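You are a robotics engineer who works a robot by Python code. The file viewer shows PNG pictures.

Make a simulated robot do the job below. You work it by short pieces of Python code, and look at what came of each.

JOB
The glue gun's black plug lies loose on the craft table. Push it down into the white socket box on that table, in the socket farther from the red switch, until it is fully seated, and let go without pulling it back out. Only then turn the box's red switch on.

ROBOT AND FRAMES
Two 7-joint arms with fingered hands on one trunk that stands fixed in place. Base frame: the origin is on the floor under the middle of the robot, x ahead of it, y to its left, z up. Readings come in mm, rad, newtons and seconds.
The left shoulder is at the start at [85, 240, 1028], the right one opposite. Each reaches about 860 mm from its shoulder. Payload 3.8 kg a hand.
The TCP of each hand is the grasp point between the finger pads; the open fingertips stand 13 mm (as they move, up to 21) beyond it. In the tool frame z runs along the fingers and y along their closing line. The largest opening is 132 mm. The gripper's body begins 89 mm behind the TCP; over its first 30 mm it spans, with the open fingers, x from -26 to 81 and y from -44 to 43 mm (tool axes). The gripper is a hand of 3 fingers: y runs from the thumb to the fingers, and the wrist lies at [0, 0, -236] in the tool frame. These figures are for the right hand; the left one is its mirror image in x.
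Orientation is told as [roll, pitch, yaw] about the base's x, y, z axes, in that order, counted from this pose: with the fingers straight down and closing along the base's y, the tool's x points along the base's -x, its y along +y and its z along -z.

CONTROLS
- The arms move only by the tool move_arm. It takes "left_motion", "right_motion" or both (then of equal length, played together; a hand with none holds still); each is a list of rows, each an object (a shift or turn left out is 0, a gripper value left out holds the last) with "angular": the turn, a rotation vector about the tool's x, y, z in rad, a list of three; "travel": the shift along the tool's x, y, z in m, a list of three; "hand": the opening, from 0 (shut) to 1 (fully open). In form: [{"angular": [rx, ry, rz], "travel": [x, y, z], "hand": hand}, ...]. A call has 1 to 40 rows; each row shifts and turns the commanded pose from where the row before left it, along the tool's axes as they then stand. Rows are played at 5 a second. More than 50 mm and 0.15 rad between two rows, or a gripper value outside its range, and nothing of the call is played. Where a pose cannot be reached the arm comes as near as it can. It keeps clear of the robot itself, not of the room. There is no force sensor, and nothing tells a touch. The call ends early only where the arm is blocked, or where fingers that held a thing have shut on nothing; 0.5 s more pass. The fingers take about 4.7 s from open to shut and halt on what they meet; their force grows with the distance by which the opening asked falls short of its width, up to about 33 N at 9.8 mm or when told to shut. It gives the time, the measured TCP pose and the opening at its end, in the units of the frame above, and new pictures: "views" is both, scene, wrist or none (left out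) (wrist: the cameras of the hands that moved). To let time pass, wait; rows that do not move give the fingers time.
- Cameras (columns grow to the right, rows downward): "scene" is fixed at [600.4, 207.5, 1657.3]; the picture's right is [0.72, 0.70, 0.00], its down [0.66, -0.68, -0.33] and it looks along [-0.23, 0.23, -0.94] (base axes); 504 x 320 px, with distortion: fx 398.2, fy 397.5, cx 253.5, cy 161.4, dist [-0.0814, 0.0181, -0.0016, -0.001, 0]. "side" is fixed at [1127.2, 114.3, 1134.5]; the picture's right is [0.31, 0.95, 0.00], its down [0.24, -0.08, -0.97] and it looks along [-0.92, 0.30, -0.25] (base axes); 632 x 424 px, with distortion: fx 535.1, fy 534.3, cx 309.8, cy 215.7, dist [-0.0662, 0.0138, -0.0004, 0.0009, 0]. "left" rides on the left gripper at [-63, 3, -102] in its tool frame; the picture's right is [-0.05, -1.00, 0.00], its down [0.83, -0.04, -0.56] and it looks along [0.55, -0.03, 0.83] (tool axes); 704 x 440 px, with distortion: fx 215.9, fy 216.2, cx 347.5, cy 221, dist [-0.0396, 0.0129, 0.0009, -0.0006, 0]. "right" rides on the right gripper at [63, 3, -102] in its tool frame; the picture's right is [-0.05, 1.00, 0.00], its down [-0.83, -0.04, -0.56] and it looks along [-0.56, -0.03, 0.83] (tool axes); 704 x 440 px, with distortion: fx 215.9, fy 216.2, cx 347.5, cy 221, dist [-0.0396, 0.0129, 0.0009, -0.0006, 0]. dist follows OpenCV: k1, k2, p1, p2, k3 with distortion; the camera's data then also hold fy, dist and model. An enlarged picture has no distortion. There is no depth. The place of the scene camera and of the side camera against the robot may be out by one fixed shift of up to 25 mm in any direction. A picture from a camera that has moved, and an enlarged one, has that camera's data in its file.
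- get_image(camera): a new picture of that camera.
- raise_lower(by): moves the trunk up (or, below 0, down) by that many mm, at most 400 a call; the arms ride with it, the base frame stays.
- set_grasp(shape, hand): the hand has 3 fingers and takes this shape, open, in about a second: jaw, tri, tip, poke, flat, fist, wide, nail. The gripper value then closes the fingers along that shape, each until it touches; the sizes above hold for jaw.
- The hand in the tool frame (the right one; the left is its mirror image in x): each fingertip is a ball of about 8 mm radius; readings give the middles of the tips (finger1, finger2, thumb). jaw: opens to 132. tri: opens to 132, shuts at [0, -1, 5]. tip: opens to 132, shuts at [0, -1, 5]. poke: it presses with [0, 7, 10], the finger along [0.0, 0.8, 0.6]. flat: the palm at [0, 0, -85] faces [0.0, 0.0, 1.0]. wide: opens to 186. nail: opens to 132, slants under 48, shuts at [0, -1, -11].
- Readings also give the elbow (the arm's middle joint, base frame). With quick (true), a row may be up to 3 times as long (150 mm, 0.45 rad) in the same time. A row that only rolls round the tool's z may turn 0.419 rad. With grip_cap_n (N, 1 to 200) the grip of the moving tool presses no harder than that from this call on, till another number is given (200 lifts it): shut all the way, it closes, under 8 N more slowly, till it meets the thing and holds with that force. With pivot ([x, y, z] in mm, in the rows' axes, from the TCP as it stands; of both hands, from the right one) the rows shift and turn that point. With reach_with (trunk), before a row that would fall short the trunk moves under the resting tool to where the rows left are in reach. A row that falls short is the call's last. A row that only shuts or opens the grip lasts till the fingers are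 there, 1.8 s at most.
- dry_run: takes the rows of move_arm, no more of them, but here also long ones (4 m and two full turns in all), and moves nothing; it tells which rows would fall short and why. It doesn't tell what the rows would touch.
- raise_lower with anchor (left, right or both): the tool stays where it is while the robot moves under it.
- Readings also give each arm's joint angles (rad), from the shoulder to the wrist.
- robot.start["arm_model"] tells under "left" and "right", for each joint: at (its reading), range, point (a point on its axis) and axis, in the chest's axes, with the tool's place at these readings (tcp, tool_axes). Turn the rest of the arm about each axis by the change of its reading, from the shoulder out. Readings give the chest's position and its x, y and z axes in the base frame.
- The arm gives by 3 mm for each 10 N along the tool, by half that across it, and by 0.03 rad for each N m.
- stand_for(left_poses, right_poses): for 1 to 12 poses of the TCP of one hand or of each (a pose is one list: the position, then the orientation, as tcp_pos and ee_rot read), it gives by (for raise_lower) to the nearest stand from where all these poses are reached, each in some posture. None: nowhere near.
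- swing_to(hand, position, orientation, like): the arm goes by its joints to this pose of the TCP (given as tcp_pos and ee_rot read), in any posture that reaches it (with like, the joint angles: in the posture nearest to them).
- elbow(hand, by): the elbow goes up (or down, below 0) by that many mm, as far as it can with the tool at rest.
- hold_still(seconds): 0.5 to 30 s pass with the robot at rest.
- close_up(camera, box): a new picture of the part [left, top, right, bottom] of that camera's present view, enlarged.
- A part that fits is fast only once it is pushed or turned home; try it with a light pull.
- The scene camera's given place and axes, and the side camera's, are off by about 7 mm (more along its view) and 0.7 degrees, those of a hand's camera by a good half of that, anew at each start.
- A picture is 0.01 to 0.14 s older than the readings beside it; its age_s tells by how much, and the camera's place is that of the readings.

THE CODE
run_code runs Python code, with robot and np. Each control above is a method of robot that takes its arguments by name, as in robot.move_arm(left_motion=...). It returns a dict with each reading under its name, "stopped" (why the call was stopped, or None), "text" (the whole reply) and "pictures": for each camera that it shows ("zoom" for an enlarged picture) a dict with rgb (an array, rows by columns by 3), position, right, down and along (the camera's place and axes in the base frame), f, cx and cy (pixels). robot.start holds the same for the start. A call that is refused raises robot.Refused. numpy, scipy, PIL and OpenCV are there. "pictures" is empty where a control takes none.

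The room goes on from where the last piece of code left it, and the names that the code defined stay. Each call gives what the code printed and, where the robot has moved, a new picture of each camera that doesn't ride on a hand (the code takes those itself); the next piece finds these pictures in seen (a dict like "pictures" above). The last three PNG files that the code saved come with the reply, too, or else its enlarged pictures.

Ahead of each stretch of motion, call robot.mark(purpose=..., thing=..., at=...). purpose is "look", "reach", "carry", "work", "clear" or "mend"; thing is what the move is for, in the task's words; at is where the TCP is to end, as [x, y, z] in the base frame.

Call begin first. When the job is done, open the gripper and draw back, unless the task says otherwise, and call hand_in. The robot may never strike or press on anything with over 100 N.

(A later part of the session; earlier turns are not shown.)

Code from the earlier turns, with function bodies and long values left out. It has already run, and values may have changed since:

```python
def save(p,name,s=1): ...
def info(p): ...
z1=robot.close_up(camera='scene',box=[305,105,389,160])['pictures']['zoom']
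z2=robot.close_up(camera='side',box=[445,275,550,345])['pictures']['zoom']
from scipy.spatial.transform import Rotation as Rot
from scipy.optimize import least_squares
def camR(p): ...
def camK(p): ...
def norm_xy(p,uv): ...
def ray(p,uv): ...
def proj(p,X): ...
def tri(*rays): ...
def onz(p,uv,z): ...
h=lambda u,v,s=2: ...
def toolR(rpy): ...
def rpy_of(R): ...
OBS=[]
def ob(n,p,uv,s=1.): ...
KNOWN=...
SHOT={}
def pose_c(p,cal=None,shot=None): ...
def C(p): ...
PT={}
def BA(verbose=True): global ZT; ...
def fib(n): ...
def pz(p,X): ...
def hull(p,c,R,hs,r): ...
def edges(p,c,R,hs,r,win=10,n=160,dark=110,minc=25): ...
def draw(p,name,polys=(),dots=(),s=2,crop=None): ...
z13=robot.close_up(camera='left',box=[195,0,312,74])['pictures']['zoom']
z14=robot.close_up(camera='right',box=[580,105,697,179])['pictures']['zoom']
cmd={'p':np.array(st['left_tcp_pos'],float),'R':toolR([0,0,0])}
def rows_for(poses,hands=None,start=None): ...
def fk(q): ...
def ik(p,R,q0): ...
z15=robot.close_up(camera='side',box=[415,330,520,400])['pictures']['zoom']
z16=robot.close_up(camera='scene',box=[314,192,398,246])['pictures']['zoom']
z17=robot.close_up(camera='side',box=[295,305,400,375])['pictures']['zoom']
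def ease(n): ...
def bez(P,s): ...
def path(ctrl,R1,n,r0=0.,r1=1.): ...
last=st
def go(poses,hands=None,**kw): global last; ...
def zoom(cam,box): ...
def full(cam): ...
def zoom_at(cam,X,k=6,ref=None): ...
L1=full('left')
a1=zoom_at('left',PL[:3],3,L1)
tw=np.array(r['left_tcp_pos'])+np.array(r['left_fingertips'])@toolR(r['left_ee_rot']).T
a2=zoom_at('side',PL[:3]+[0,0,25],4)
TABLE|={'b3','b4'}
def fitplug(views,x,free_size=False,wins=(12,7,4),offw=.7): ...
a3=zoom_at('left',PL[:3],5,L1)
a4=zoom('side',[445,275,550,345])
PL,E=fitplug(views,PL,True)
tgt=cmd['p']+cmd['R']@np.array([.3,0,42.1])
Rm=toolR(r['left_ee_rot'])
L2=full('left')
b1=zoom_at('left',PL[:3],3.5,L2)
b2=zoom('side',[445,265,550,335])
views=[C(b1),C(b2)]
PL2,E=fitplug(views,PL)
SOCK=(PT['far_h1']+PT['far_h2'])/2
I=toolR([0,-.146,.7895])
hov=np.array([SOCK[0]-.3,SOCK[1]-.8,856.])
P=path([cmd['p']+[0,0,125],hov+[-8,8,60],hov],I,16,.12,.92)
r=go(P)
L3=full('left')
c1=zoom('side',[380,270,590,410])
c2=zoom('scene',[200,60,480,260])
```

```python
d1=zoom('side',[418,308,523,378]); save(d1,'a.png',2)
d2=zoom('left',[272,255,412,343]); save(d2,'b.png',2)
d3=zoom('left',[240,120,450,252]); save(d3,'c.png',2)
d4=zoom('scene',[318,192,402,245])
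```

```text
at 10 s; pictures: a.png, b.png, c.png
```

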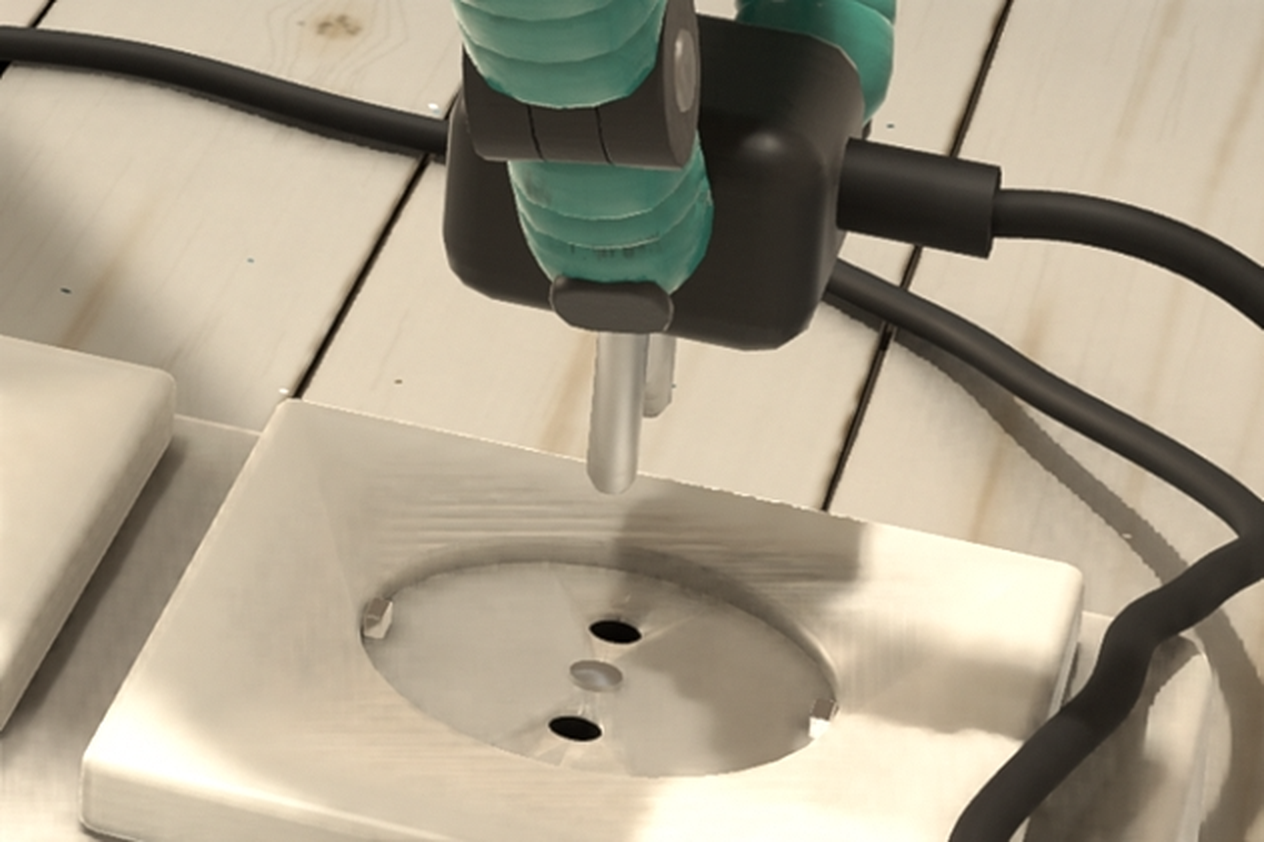

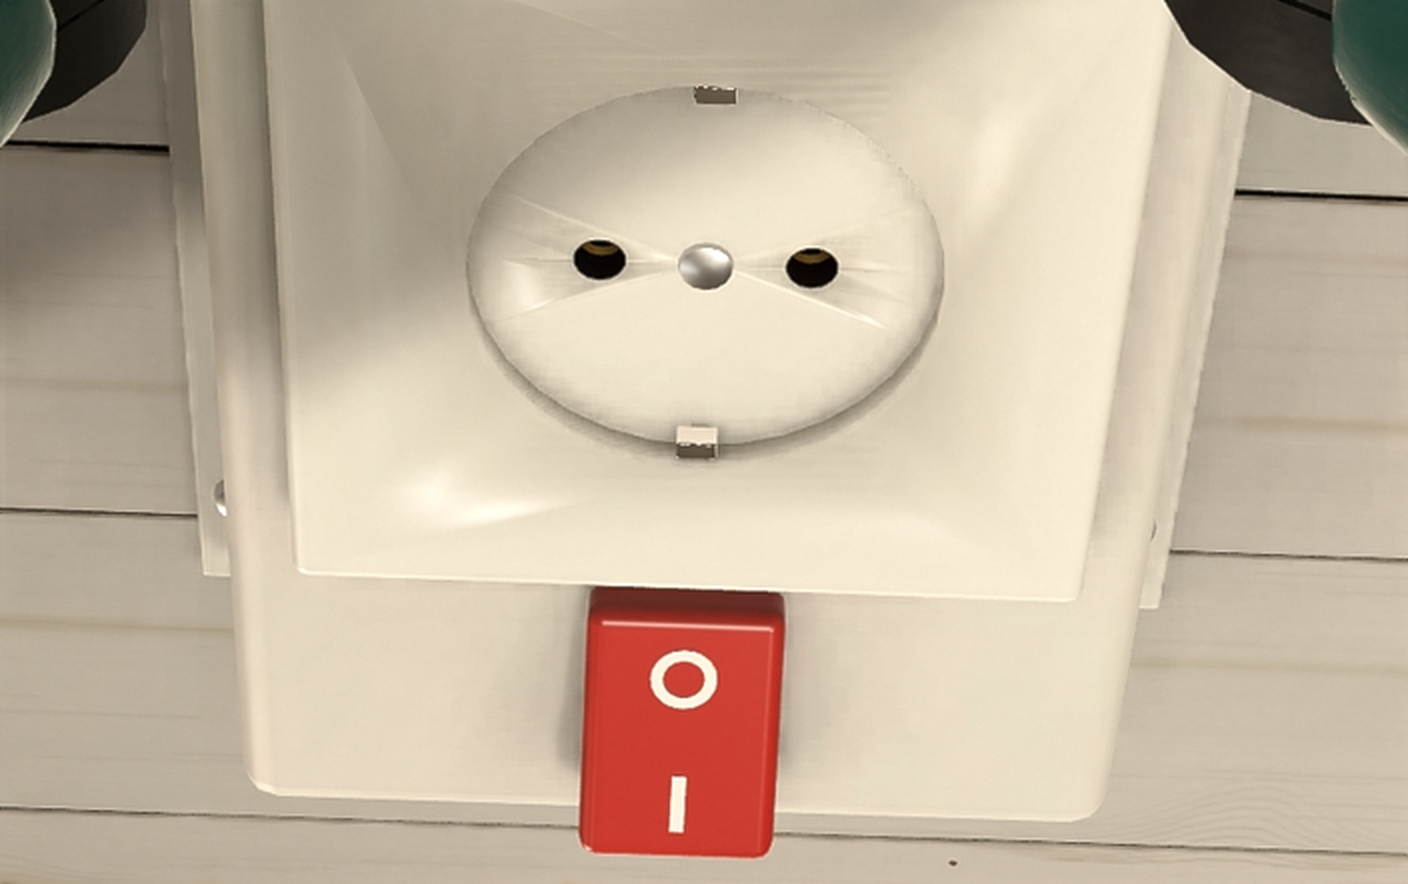

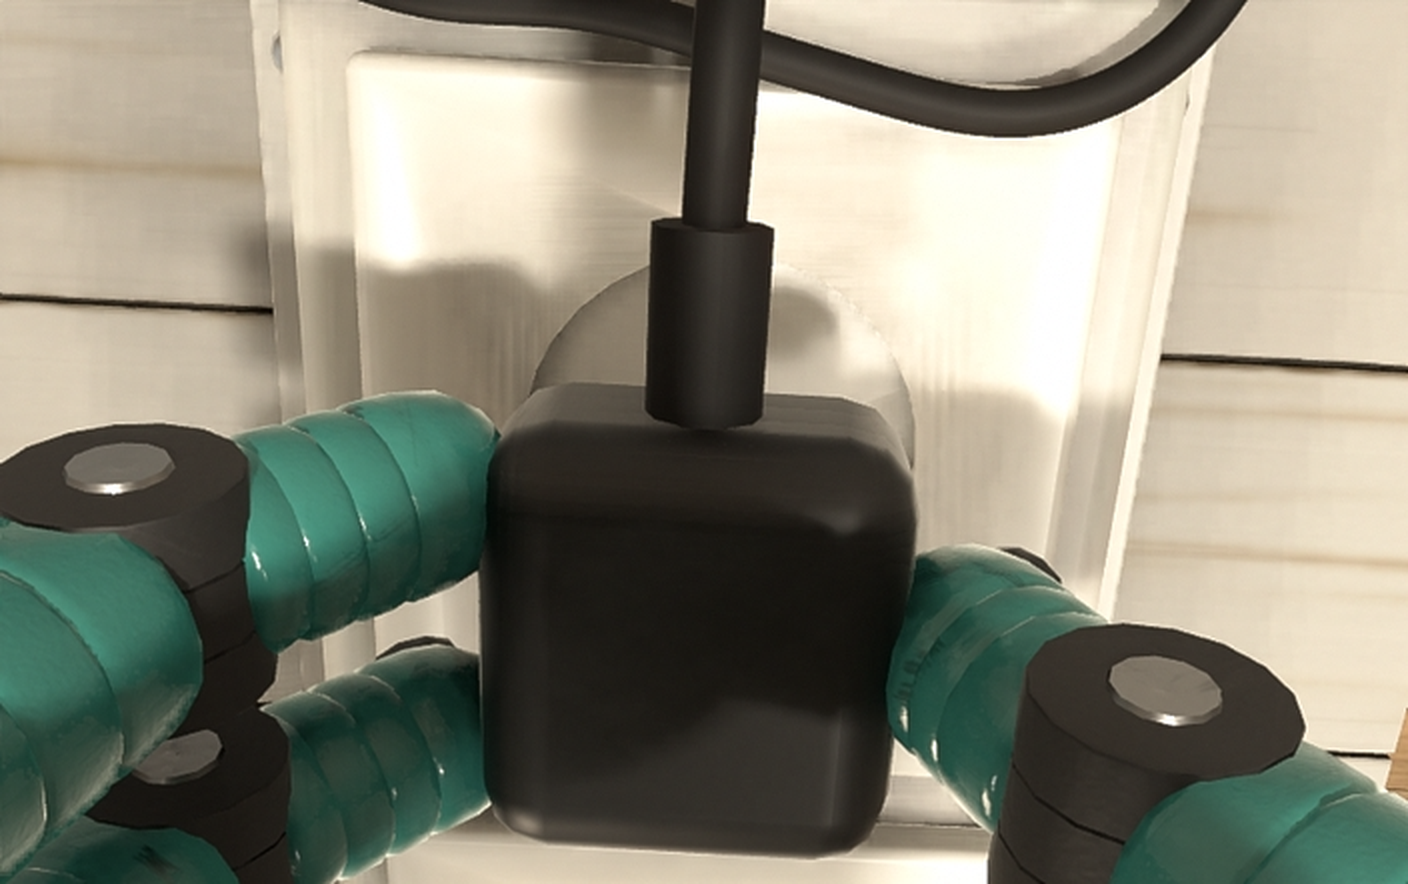

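```python
import inspect
for n_,ua,ub in (('near_h1',(599.5,259),(1187,477)),('near_h2',(812,267.5),(1124,563.5)),('sw_O',(684,680),(655,403)),('sw_I',(677.5,804),(525,346))):
    ob(n_,d2,h(*ua),.4); ob(n_,z17,h(*ub),.4)
ob('3tc1',d3,h(1166,686),.7); ob('3tc1',d1,h(686,70),.8)
ob('3fc1',d3,h(119,464),.7); ob('3fc1',c1,h(676,156),.7)
ob('3tc2',L3,h(985,537),.6); ob('3tc2',c1,h(540,152),.7)
ob('far_h1',d1,h(615.5,631.5),.4); ob('far_h2',d1,h(575,728),.4)
BA(); print(SHOT)
SOCK=(PT['far_h1']+PT['far_h2'])/2
ax=SOCK-(PT['near_h1']+PT['near_h2'])/2; YAW=np.arctan2(ax[1],ax[0]); RS=Rot.from_euler('z',YAW).as_matrix(); print(SOCK,YAW,(PT['far_h1']-PT['far_h2'])@RS,(PT['near_h1']-PT['near_h2'])@RS)
# pins in the plug's frame from the first view
PL,E=fitplug([C(z) for z in (a3,a4,z1,z13,z14)],PL,True)
Rp=Rot.from_rotvec(PL[3:6]).as_matrix()
for uv in [h(517,589),h(639,571)]:
    o,d=ray(C(z2),uv); o=(o-PL[:3])@Rp; d=d@Rp; print('pin',o-d*o[0]/d[0])
def fitheld(views,x,pins,PIN=(9.5,28.6),wins=(12,7,4,3)):
    x=np.array(x,float); hs,rr=PL[6:9],PL[9]
    for win in wins:
        E=[edges(p,x[:3],Rot.from_rotvec(x[3:6]).as_matrix(),hs,rr,win,dark=100,minc=45) for p in views]
        def f(y):
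            r=[]; R=Rot.from_rotvec(y[3:6]).as_matrix()
            for p,e in zip(views,E):
                if len(e): V,eq=hull(p,y[:3],R,hs,rr); r+=list((e@eq[:,:2].T+eq[:,2]).max(1))
            for p,sg,uv in pins: r+=list(pz(p,y[:3]+R@[0,sg*PIN[0],-PIN[1]])[0]-uv)*8
            return np.array(r)
        res=least_squares(f,x,loss='cauchy',f_scale=win/5,x_scale='jac'); x=res.x
    R=Rot.from_rotvec(x[3:6]).as_matrix()
    print('fit',np.median(np.abs(res.fun)),[len(e) for e in E],[pz(p,x[:3]+R@[0,sg*PIN[0],-PIN[1]])[0]-uv for p,sg,uv in pins])
    print(' centre in socket frame',(x[:3]-SOCK)@RS,'tips',(x[:3]+R@[0,0,-31]-SOCK)@RS,'rot',Rot.from_matrix(RS.T@R).as_rotvec())
    return x,E
Rm=toolR(last['left_ee_rot'])
x0=np.r_[np.array(last['left_tcp_pos'])+Rm@[1,.5,7.5],Rot.from_matrix(RS).as_rotvec()]
views=[C(d3),C(d1),C(d4)]
X3,E=fitheld(views,x0,[(views[1],-1,h(612,469)),(views[1],1,h(647.5,394))])
for p,e,n in zip(views,E,'abc'):
    R=Rot.from_rotvec(X3[3:6]).as_matrix()
    draw(p,n+'.png',[hull(p,X3[:3],R,PL[6:9],PL[9])[0]]+[pz(p,X3[:3]+np.array([[0,s*9.5,-12],[0,s*9.5,-28.6]])@R.T) for s in (1,-1)]+[pz(p,SOCK+np.array([[23*np.cos(t),23*np.sin(t),3] for t in np.linspace(0,6.283,60)]))],e)
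```

```text
cost 42.24301979499922 n 160 table 750.1337751177052 0.47733307828487687
scene [-6.1258  1.4912  6.3961  0.0025 -0.0069  0.0038] [1.3914 1.0871 1.068  0.0014 0.0016 0.0019]
side [ 1.9573 10.6735 12.1895  0.0044 -0.0035  0.0004] [1.5894 1.3648 0.8824 0.0017 0.0019 0.001 ]
left [ 3.0297 -1.5647  6.9426  0.0082 -0.0077  0.0008] [0.4246 0.4487 0.4283 0.0012 0.0015 0.0014]
right [ 0.9142  1.0295 -7.9767  0.0033 -0.0028 -0.0016] [0.7091 0.8748 1.2801 0.0023 0.0016 0.0016]
far_h1 [629.0808 481.5285 791.9974] [0.5139 0.499  0.5147]
far_h2 [644.1439 466.5294 792.1268] [0.5271 0.5189 0.5283]
far_s [636.553  473.8762 792.3787] [0.5925 0.5914 0.6473]
near_h1 [562.107  414.0335 792.1304] [0.5397 0.4333 0.4731]
near_h2 [576.9559 399.1831 792.0824] [0.5501 0.4534 0.4773]
sw_I [517.7596 354.6765 795.6804] [0.6042 0.432  0.4482]
sw_O [528.8738 365.7495 792.4171] [0.5904 0.4336 0.4531]
{1: array([-0.2763, -0.1225,  0.8168, -0.    , -0.0002, -0.0009]), 3: array([-0.261 ,  0.2953, -0.0781,  0.001 ,  0.0007, -0.0004])}
[636.6124 474.0289 792.0621] 0.7879241459752006 [ 0.0085 21.2572 -0.1294] [ 0.0541 21.0005  0.048 ]
[483.9905 627.9794 781.3586  -0.0074   0.0184  -0.024   17.8976  16.7897  12.0063   6.0616  -0.0087  -0.0435   0.6638  -0.7791   0.0025   0.5513   0.2152
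   0.0076   0.0568   0.5191] 0.2098429154687267 [130, 137, 119, 89, 127]
pin [  0.      -9.3836 -28.9973]
pin [  0.       9.3972 -28.8857]
fit 0.4927478366309259 [71, 59, 46] [array([ 0.0146, -0.0549]), array([-0.0359, -0.6838])]
 centre in socket frame [ 1.0689  2.1673 55.9766] tips [ 1.2123  1.2447 24.9907] rot [-0.0298 -0.0046 -0.0008]
at 10 s; pictures: a.png, b.png, c.png
```

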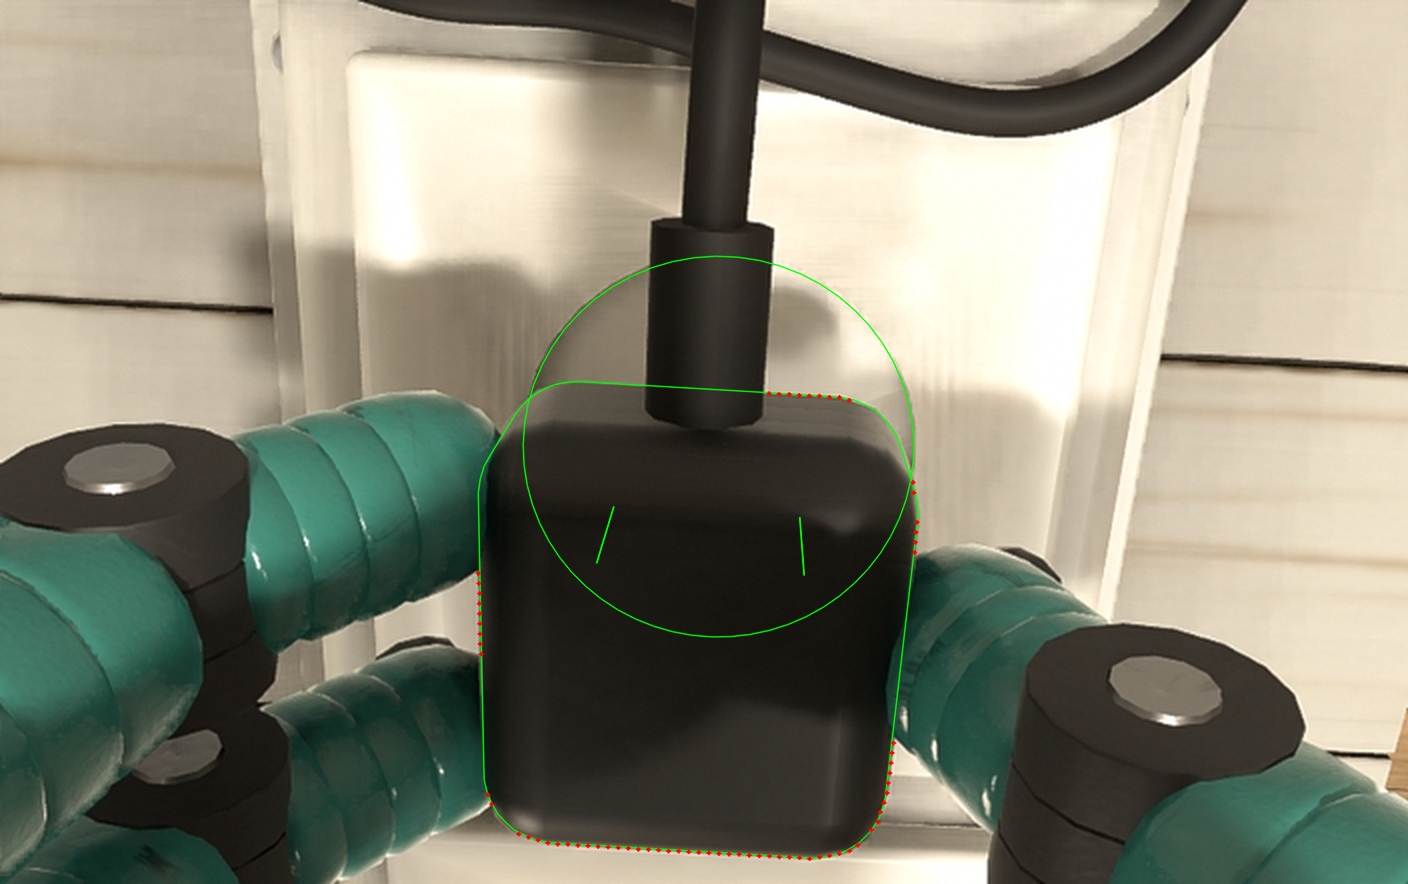

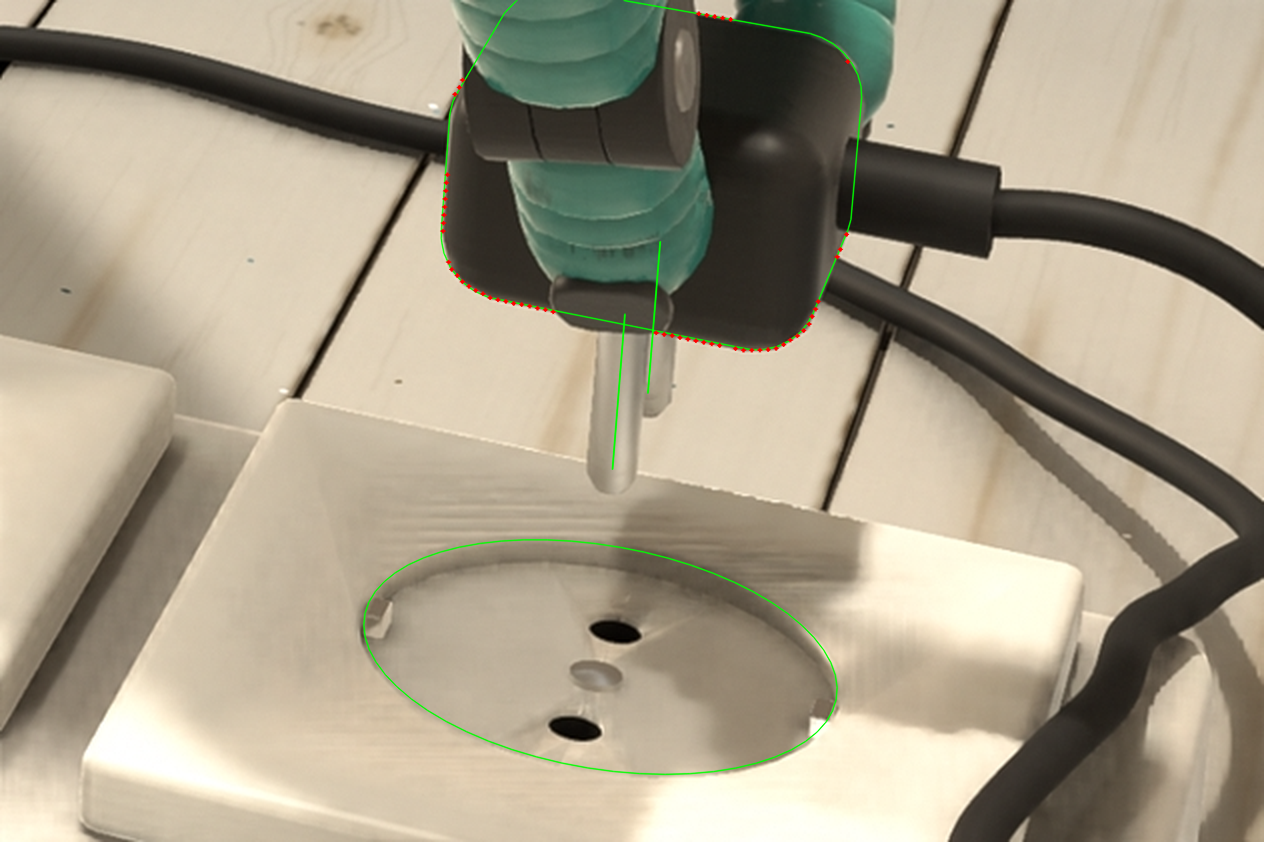

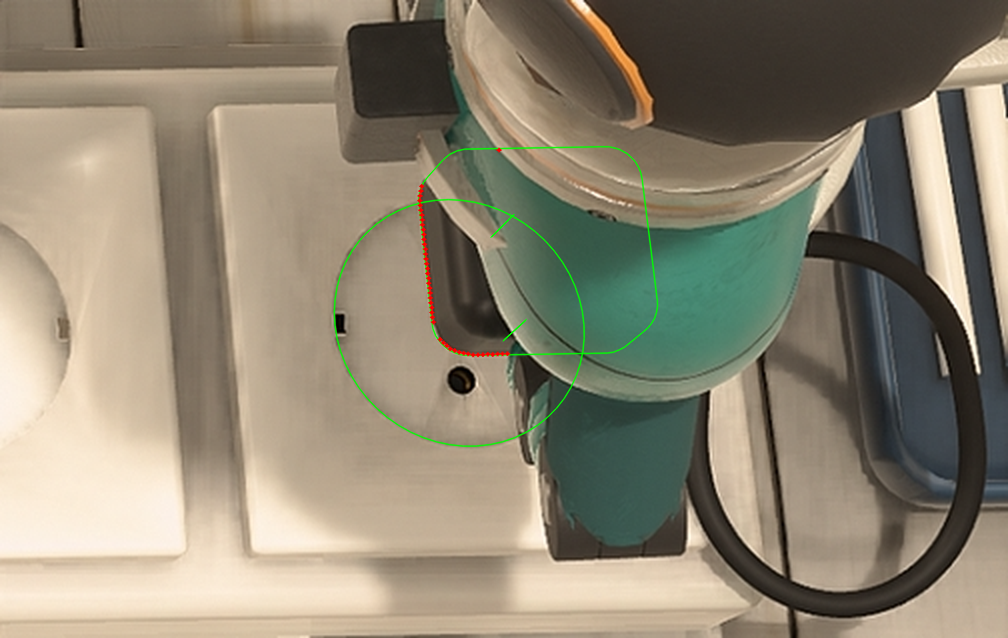

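```python
Rp=Rot.from_rotvec(X3[3:6]).as_matrix()
tip=X3[:3]+Rp@[0,0,-31]
dR=Rot.from_rotvec(RS@np.array([.027,.0046,.0008])).as_matrix()
tcp=np.array(last['left_tcp_pos'])+SHOT[3][:3]
want=SOCK+[0,0,2.5]
newtcp=want+dR@(tcp-tip)
tgt=cmd['p']+(newtcp-tcp); Rt=dR@cmd['R']
robot.mark(purpose='carry',thing="the glue gun's black plug",at=list(map(float,tgt)))
r=go(path([tgt],Rt,5))
e1=zoom('side',[418,318,523,388]); e2=zoom('left',[272,270,412,358]); e3=zoom('left',[240,120,450,252]); e4=zoom('scene',[318,192,402,245])
save(e1,'a.png',2); save(e2,'b.png',2); save(e3,'c.png',2)
```

```text
stopped None | t 10.8 | cmd [636.8396 471.3484 833.5402] [ 0.0273 -0.1414  0.7864] | got [637.7, 473.4, 833.8] [0.028, -0.142, 0.789] w 28.5 [[-12.5, 23.1, 4.9], [12.2, 23.1, 4.6], [-0.3, -22.2, 3.6]]
at 11 s; pictures: scene, side, a.png, b.png, c.png
```

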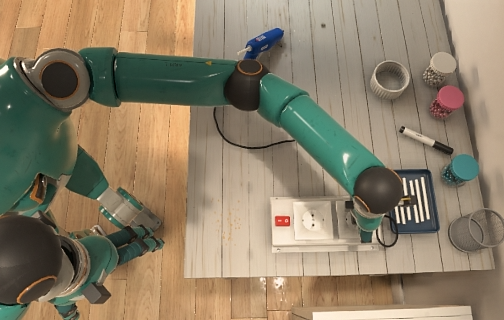

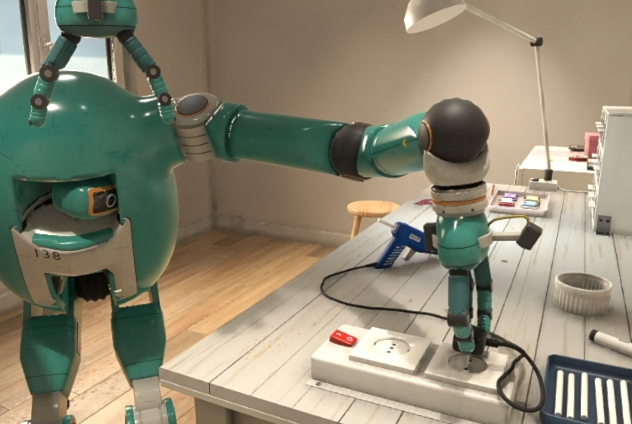

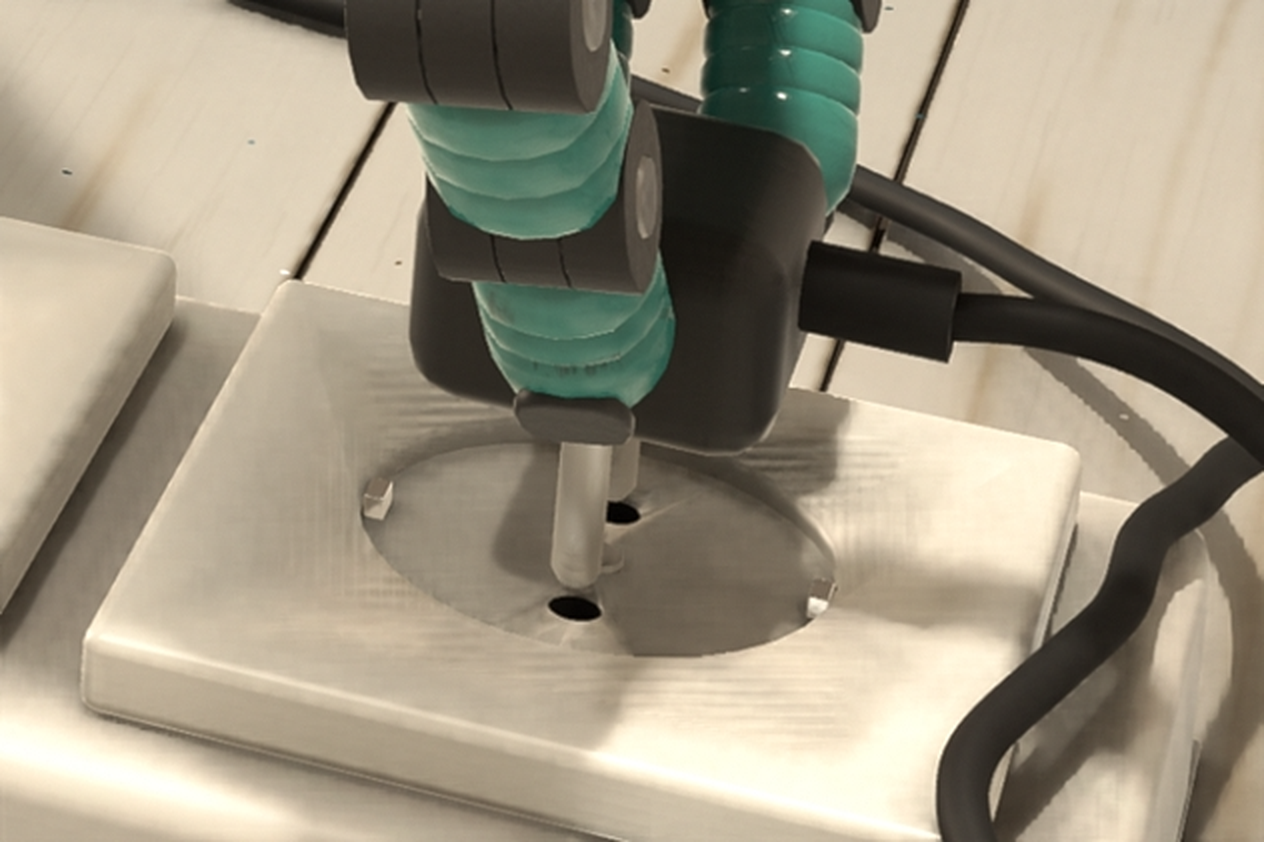

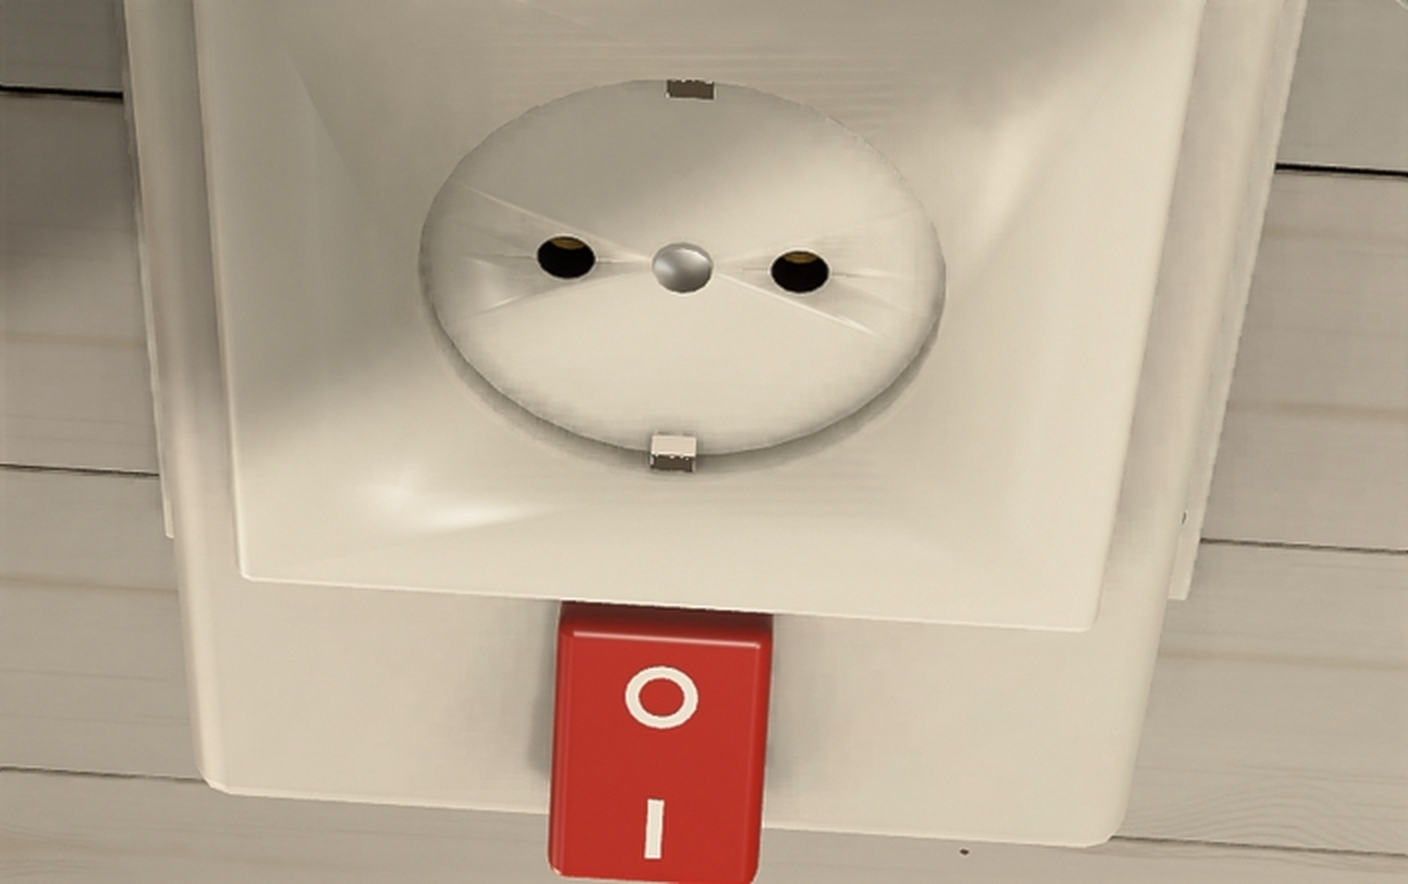

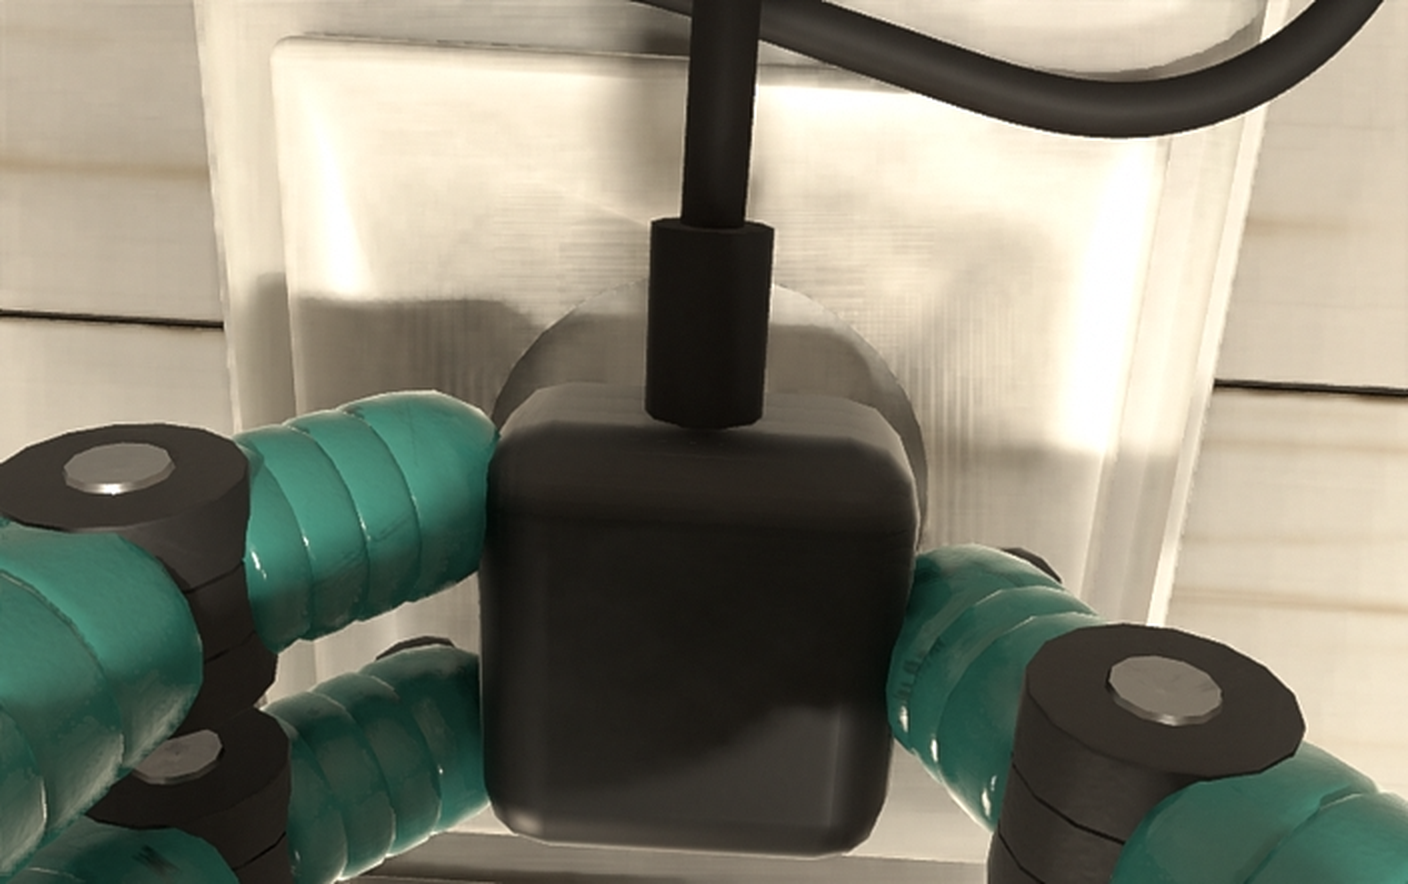

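```python
for n_,ua in (('near_h1',(566,257)),('near_h2',(800,271.5)),('sw_O',(661.5,697.5)),('sw_I',(654.5,829))): ob(n_,e2,h(*ua),.4)
ob('4tc1',e3,h(1166,686),.7); ob('4tc1',e1,h(647,196),.8)
BA(False); print(SHOT)
SOCK=(PT['far_h1']+PT['far_h2'])/2; print(SOCK)
views=[C(e3),C(e1),C(e4)]
X4,E=fitheld(views,np.r_[SOCK+[0,0,33.5],0,0,YAW],[(views[1],-1,h(577,564.5)),(views[1],1,h(612.5,479))])
def over(views,E,X):
    for p,e,n in zip(views,E,'abc'):
        R=Rot.from_rotvec(X[3:6]).as_matrix()
        draw(p,n+'.png',[hull(p,X[:3],R,PL[6:9],PL[9])[0]]+[pz(p,SOCK+np.array([[23.1*np.cos(t),23.1*np.sin(t),3] for t in np.linspace(0,6.283,60)]))],e)
over(views[:1],E,X4)
```

```text
{1: array([-0.138 , -0.1884,  0.7674, -0.0002, -0.0005, -0.0007]), 3: array([ 0.0786,  0.1763, -0.0126,  0.0001,  0.0004, -0.0003]), 4: array([-0.6901,  0.2767, -0.0636,  0.0012,  0.0006, -0.0006])}
[636.94   473.947  792.0865]
fit 0.2683038810177436 [57, 43, 37] [array([ 0.0847, -0.3728]), array([-0.0968,  0.0499])]
 centre in socket frame [-0.0298 -0.6377 33.3693] tips [-0.2184 -0.9437  2.3714] rot [-0.0099  0.0061  0.0044]
at 11 s; pictures: a.png
```

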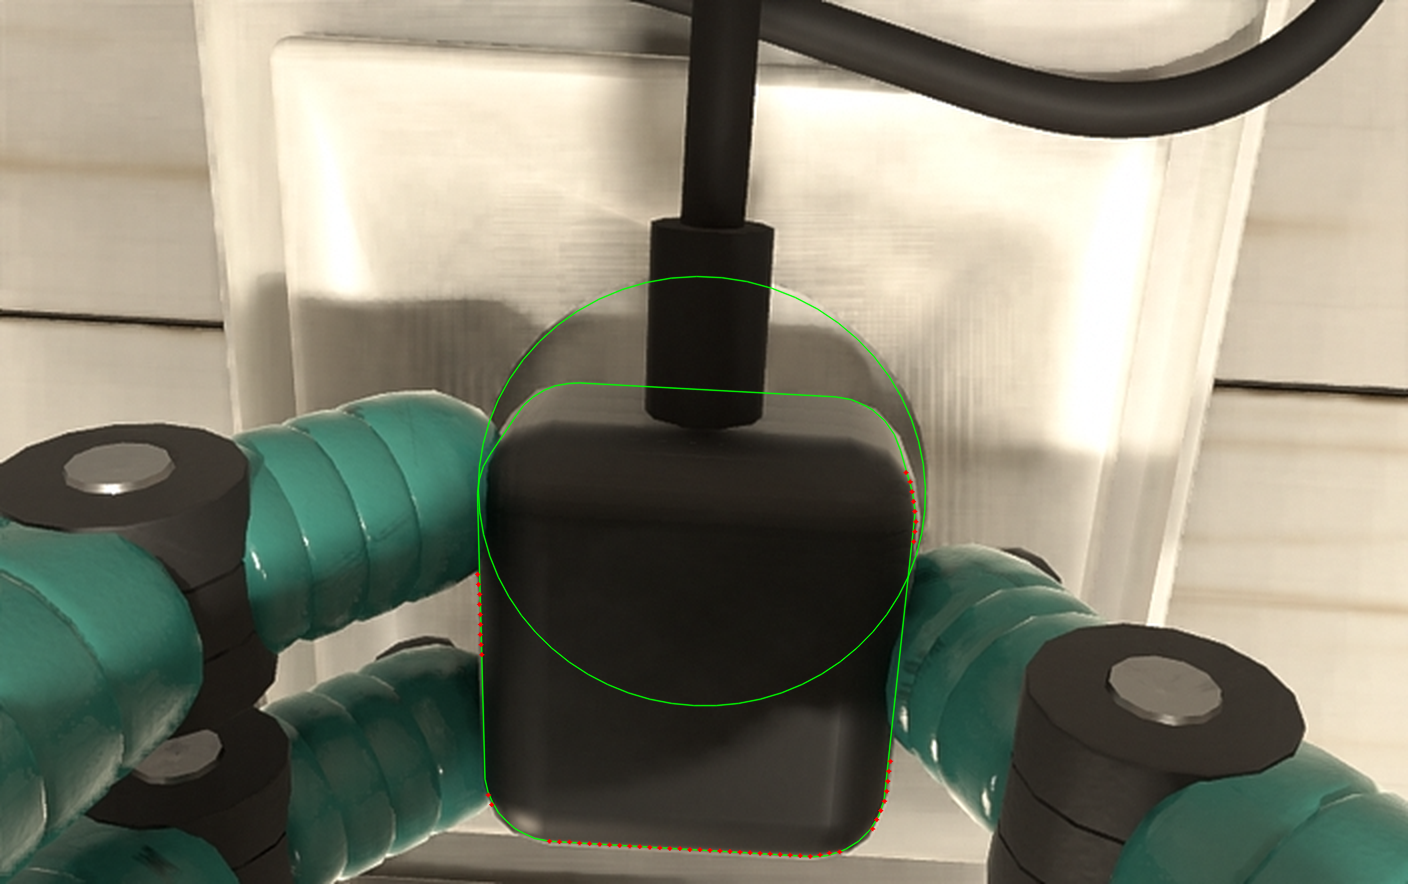

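```python
p0=cmd['p']+RS@[.15,.75,0]
Z0=cmd['p'][2]
robot.mark(purpose='work',thing="the glue gun's black plug",at=list(map(float,p0-[0,0,21.5])))
r=go([(p0-[0,0,d],cmd['R']) for d in (.7,2,4,6.5,9.5)])
def check(guess):
    g1=zoom('side',[418,318,523,388]); g3=zoom('left',[240,120,450,252]); g4=zoom('scene',[318,192,402,245])
    views=[C(g3),C(g1),C(g4)]
    try:
        X,E=fitheld(views,np.r_[SOCK+[0,0,guess],0,0,YAW],[])
    except Exception as ex: print(ex); X=None
    for p,n in zip(views,'abc'): save(p,n+'.png',2)
    return views,X
V5,X5=check(33.4-(833.8-r['left_tcp_pos'][2]))
```

```text
stopped None | t 12.3 | cmd [636.4137 471.9837 824.0402] [ 0.0273 -0.1414  0.7864] | got [636.6, 474.2, 826.9] [0.027, -0.144, 0.789] w 28.6 [[-12.5, 23.1, 4.9], [12.2, 23.1, 4.6], [-0.3, -22.2, 3.6]]
fit 0.2726466387448454 [50, 36, 11] []
 centre in socket frame [-0.1718  0.5832 27.4152] tips [-0.9749  0.4136 -3.5739] rot [-0.0054  0.0259  0.0076]
at 12 s; pictures: scene, side, a.png, b.png, c.png
```

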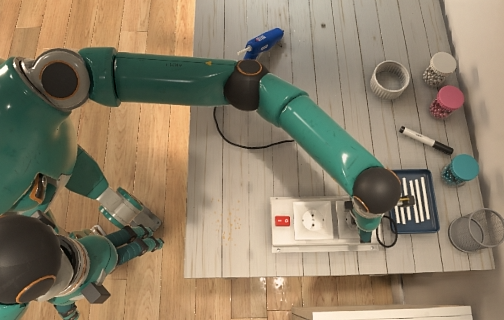

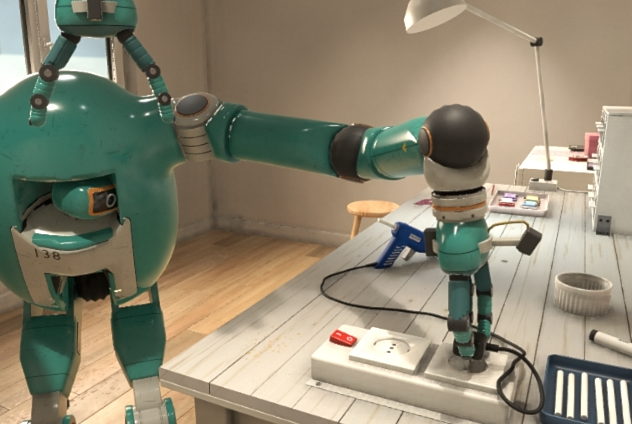

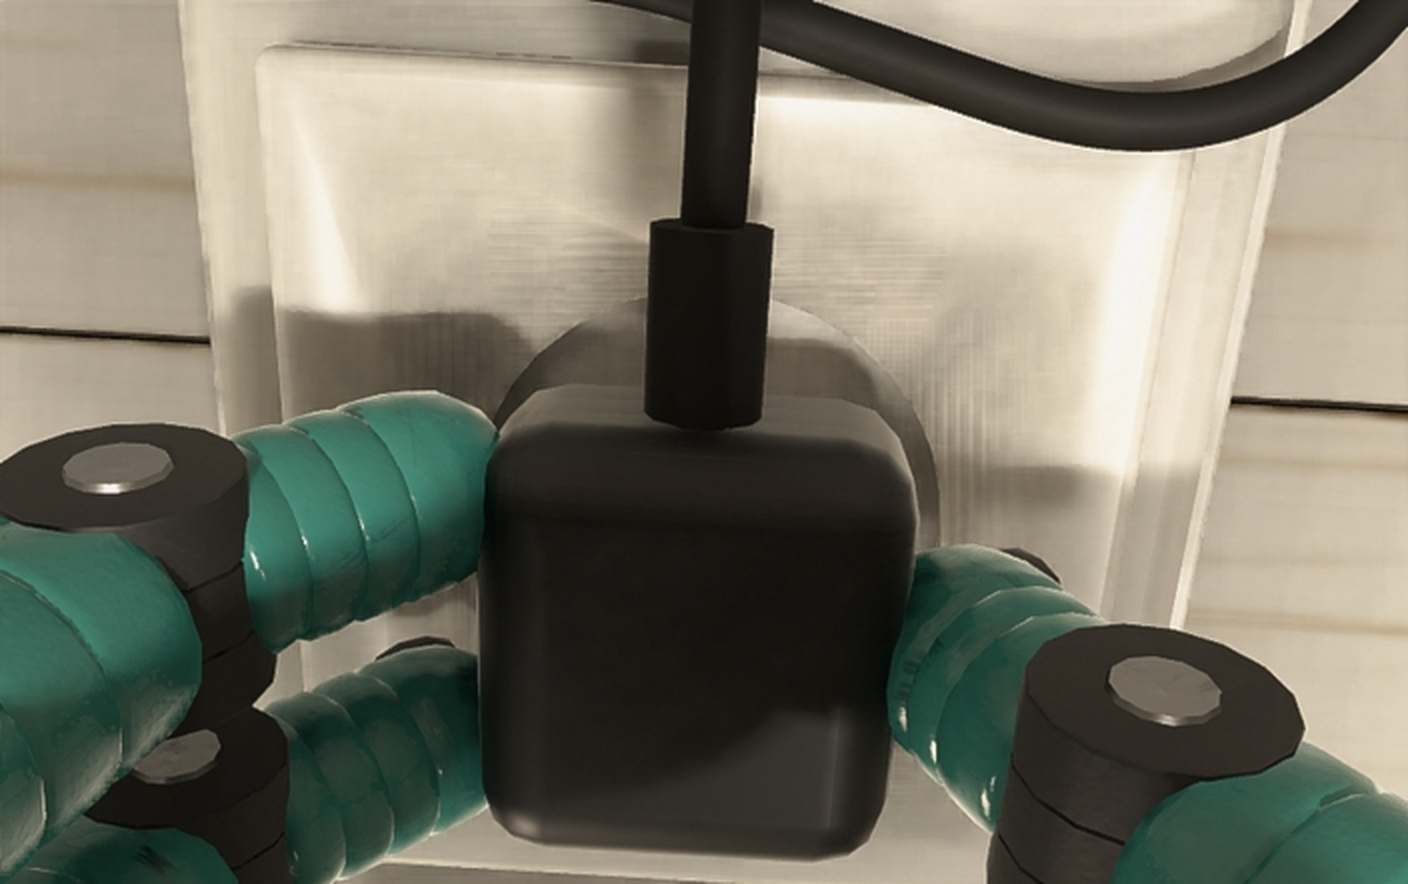

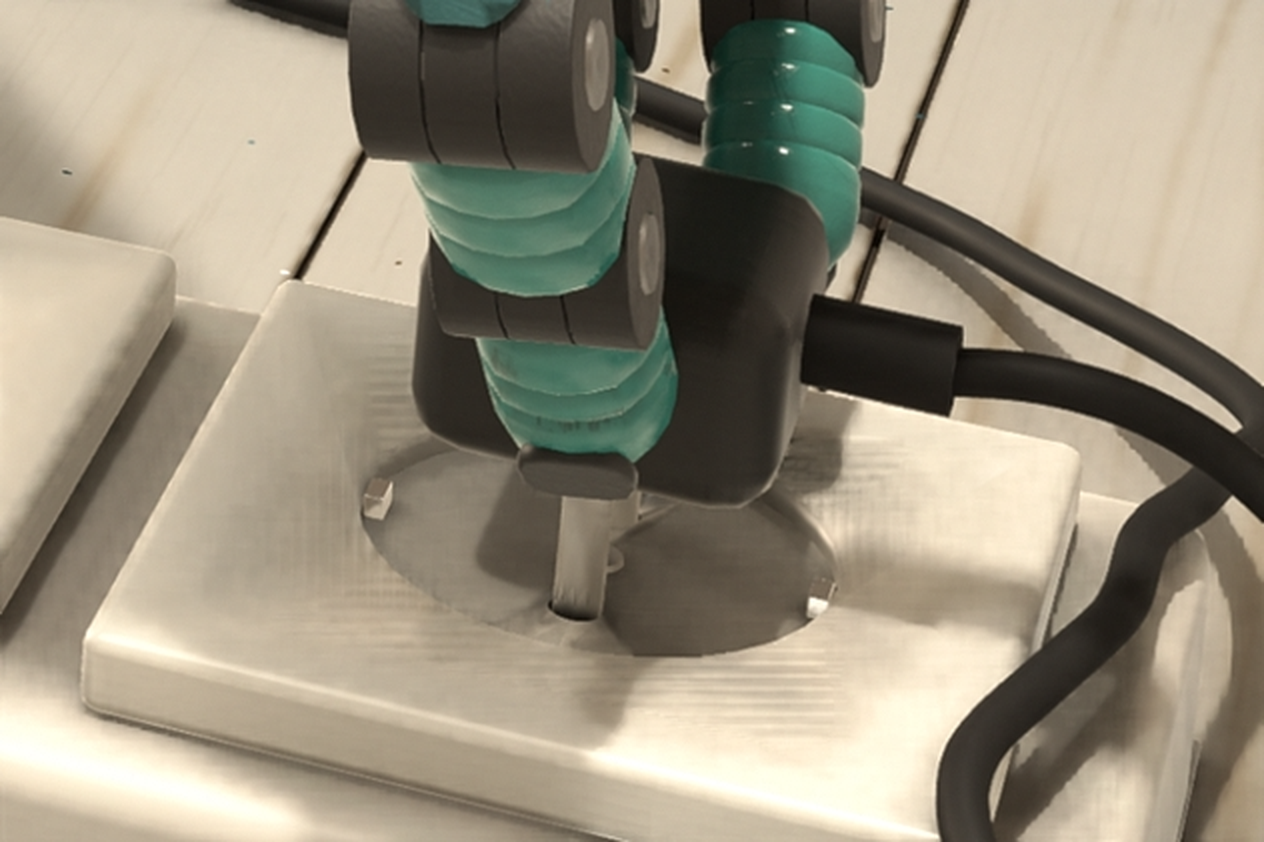

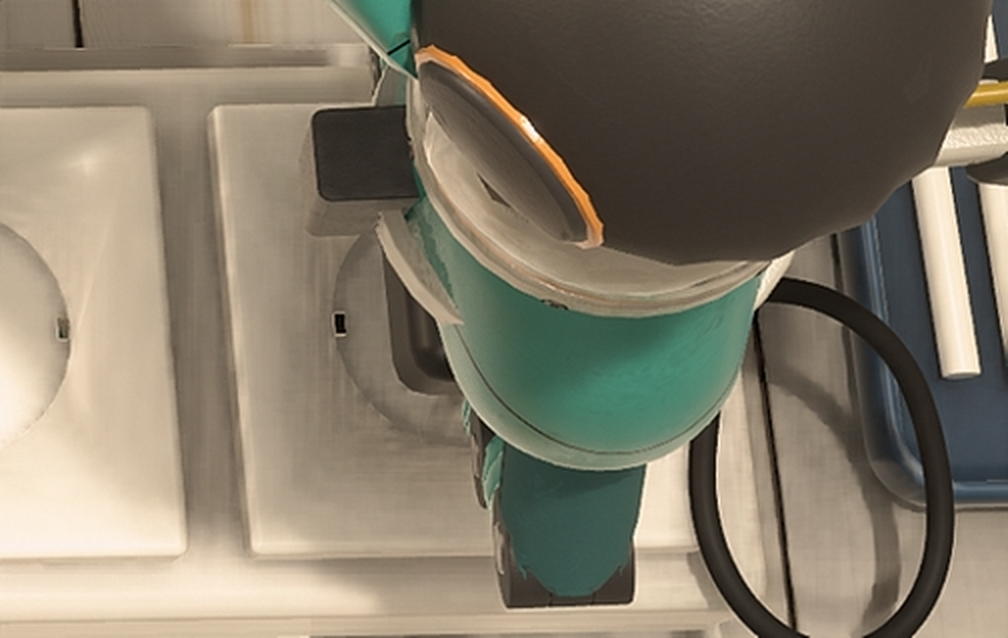

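```python
r=go([(p0-[0,0,d],cmd['R']) for d in (11.5,14,16.5,19,21.5)])
V6,X6=check(33.4-(833.8-r['left_tcp_pos'][2])+.5)
```

```text
stopped None | t 13.6 | cmd [636.4137 471.9837 812.0402] [ 0.0273 -0.1414  0.7864] | got [636.3, 473.5, 820.0] [0.023, -0.145, 0.788] w 28.9 [[-11.5, 22.6, 4.9], [11.9, 21.5, 5.0], [-0.3, -22.2, 3.6]]
fit 0.24835742307101327 [48, 28, 5] []
 centre in socket frame [-0.3006  0.4218 21.4587] tips [-2.2467 -3.9699 -9.1669] rot [-0.1395  0.0691  0.0853]
at 14 s; pictures: scene, side, a.png, b.png, c.png
```

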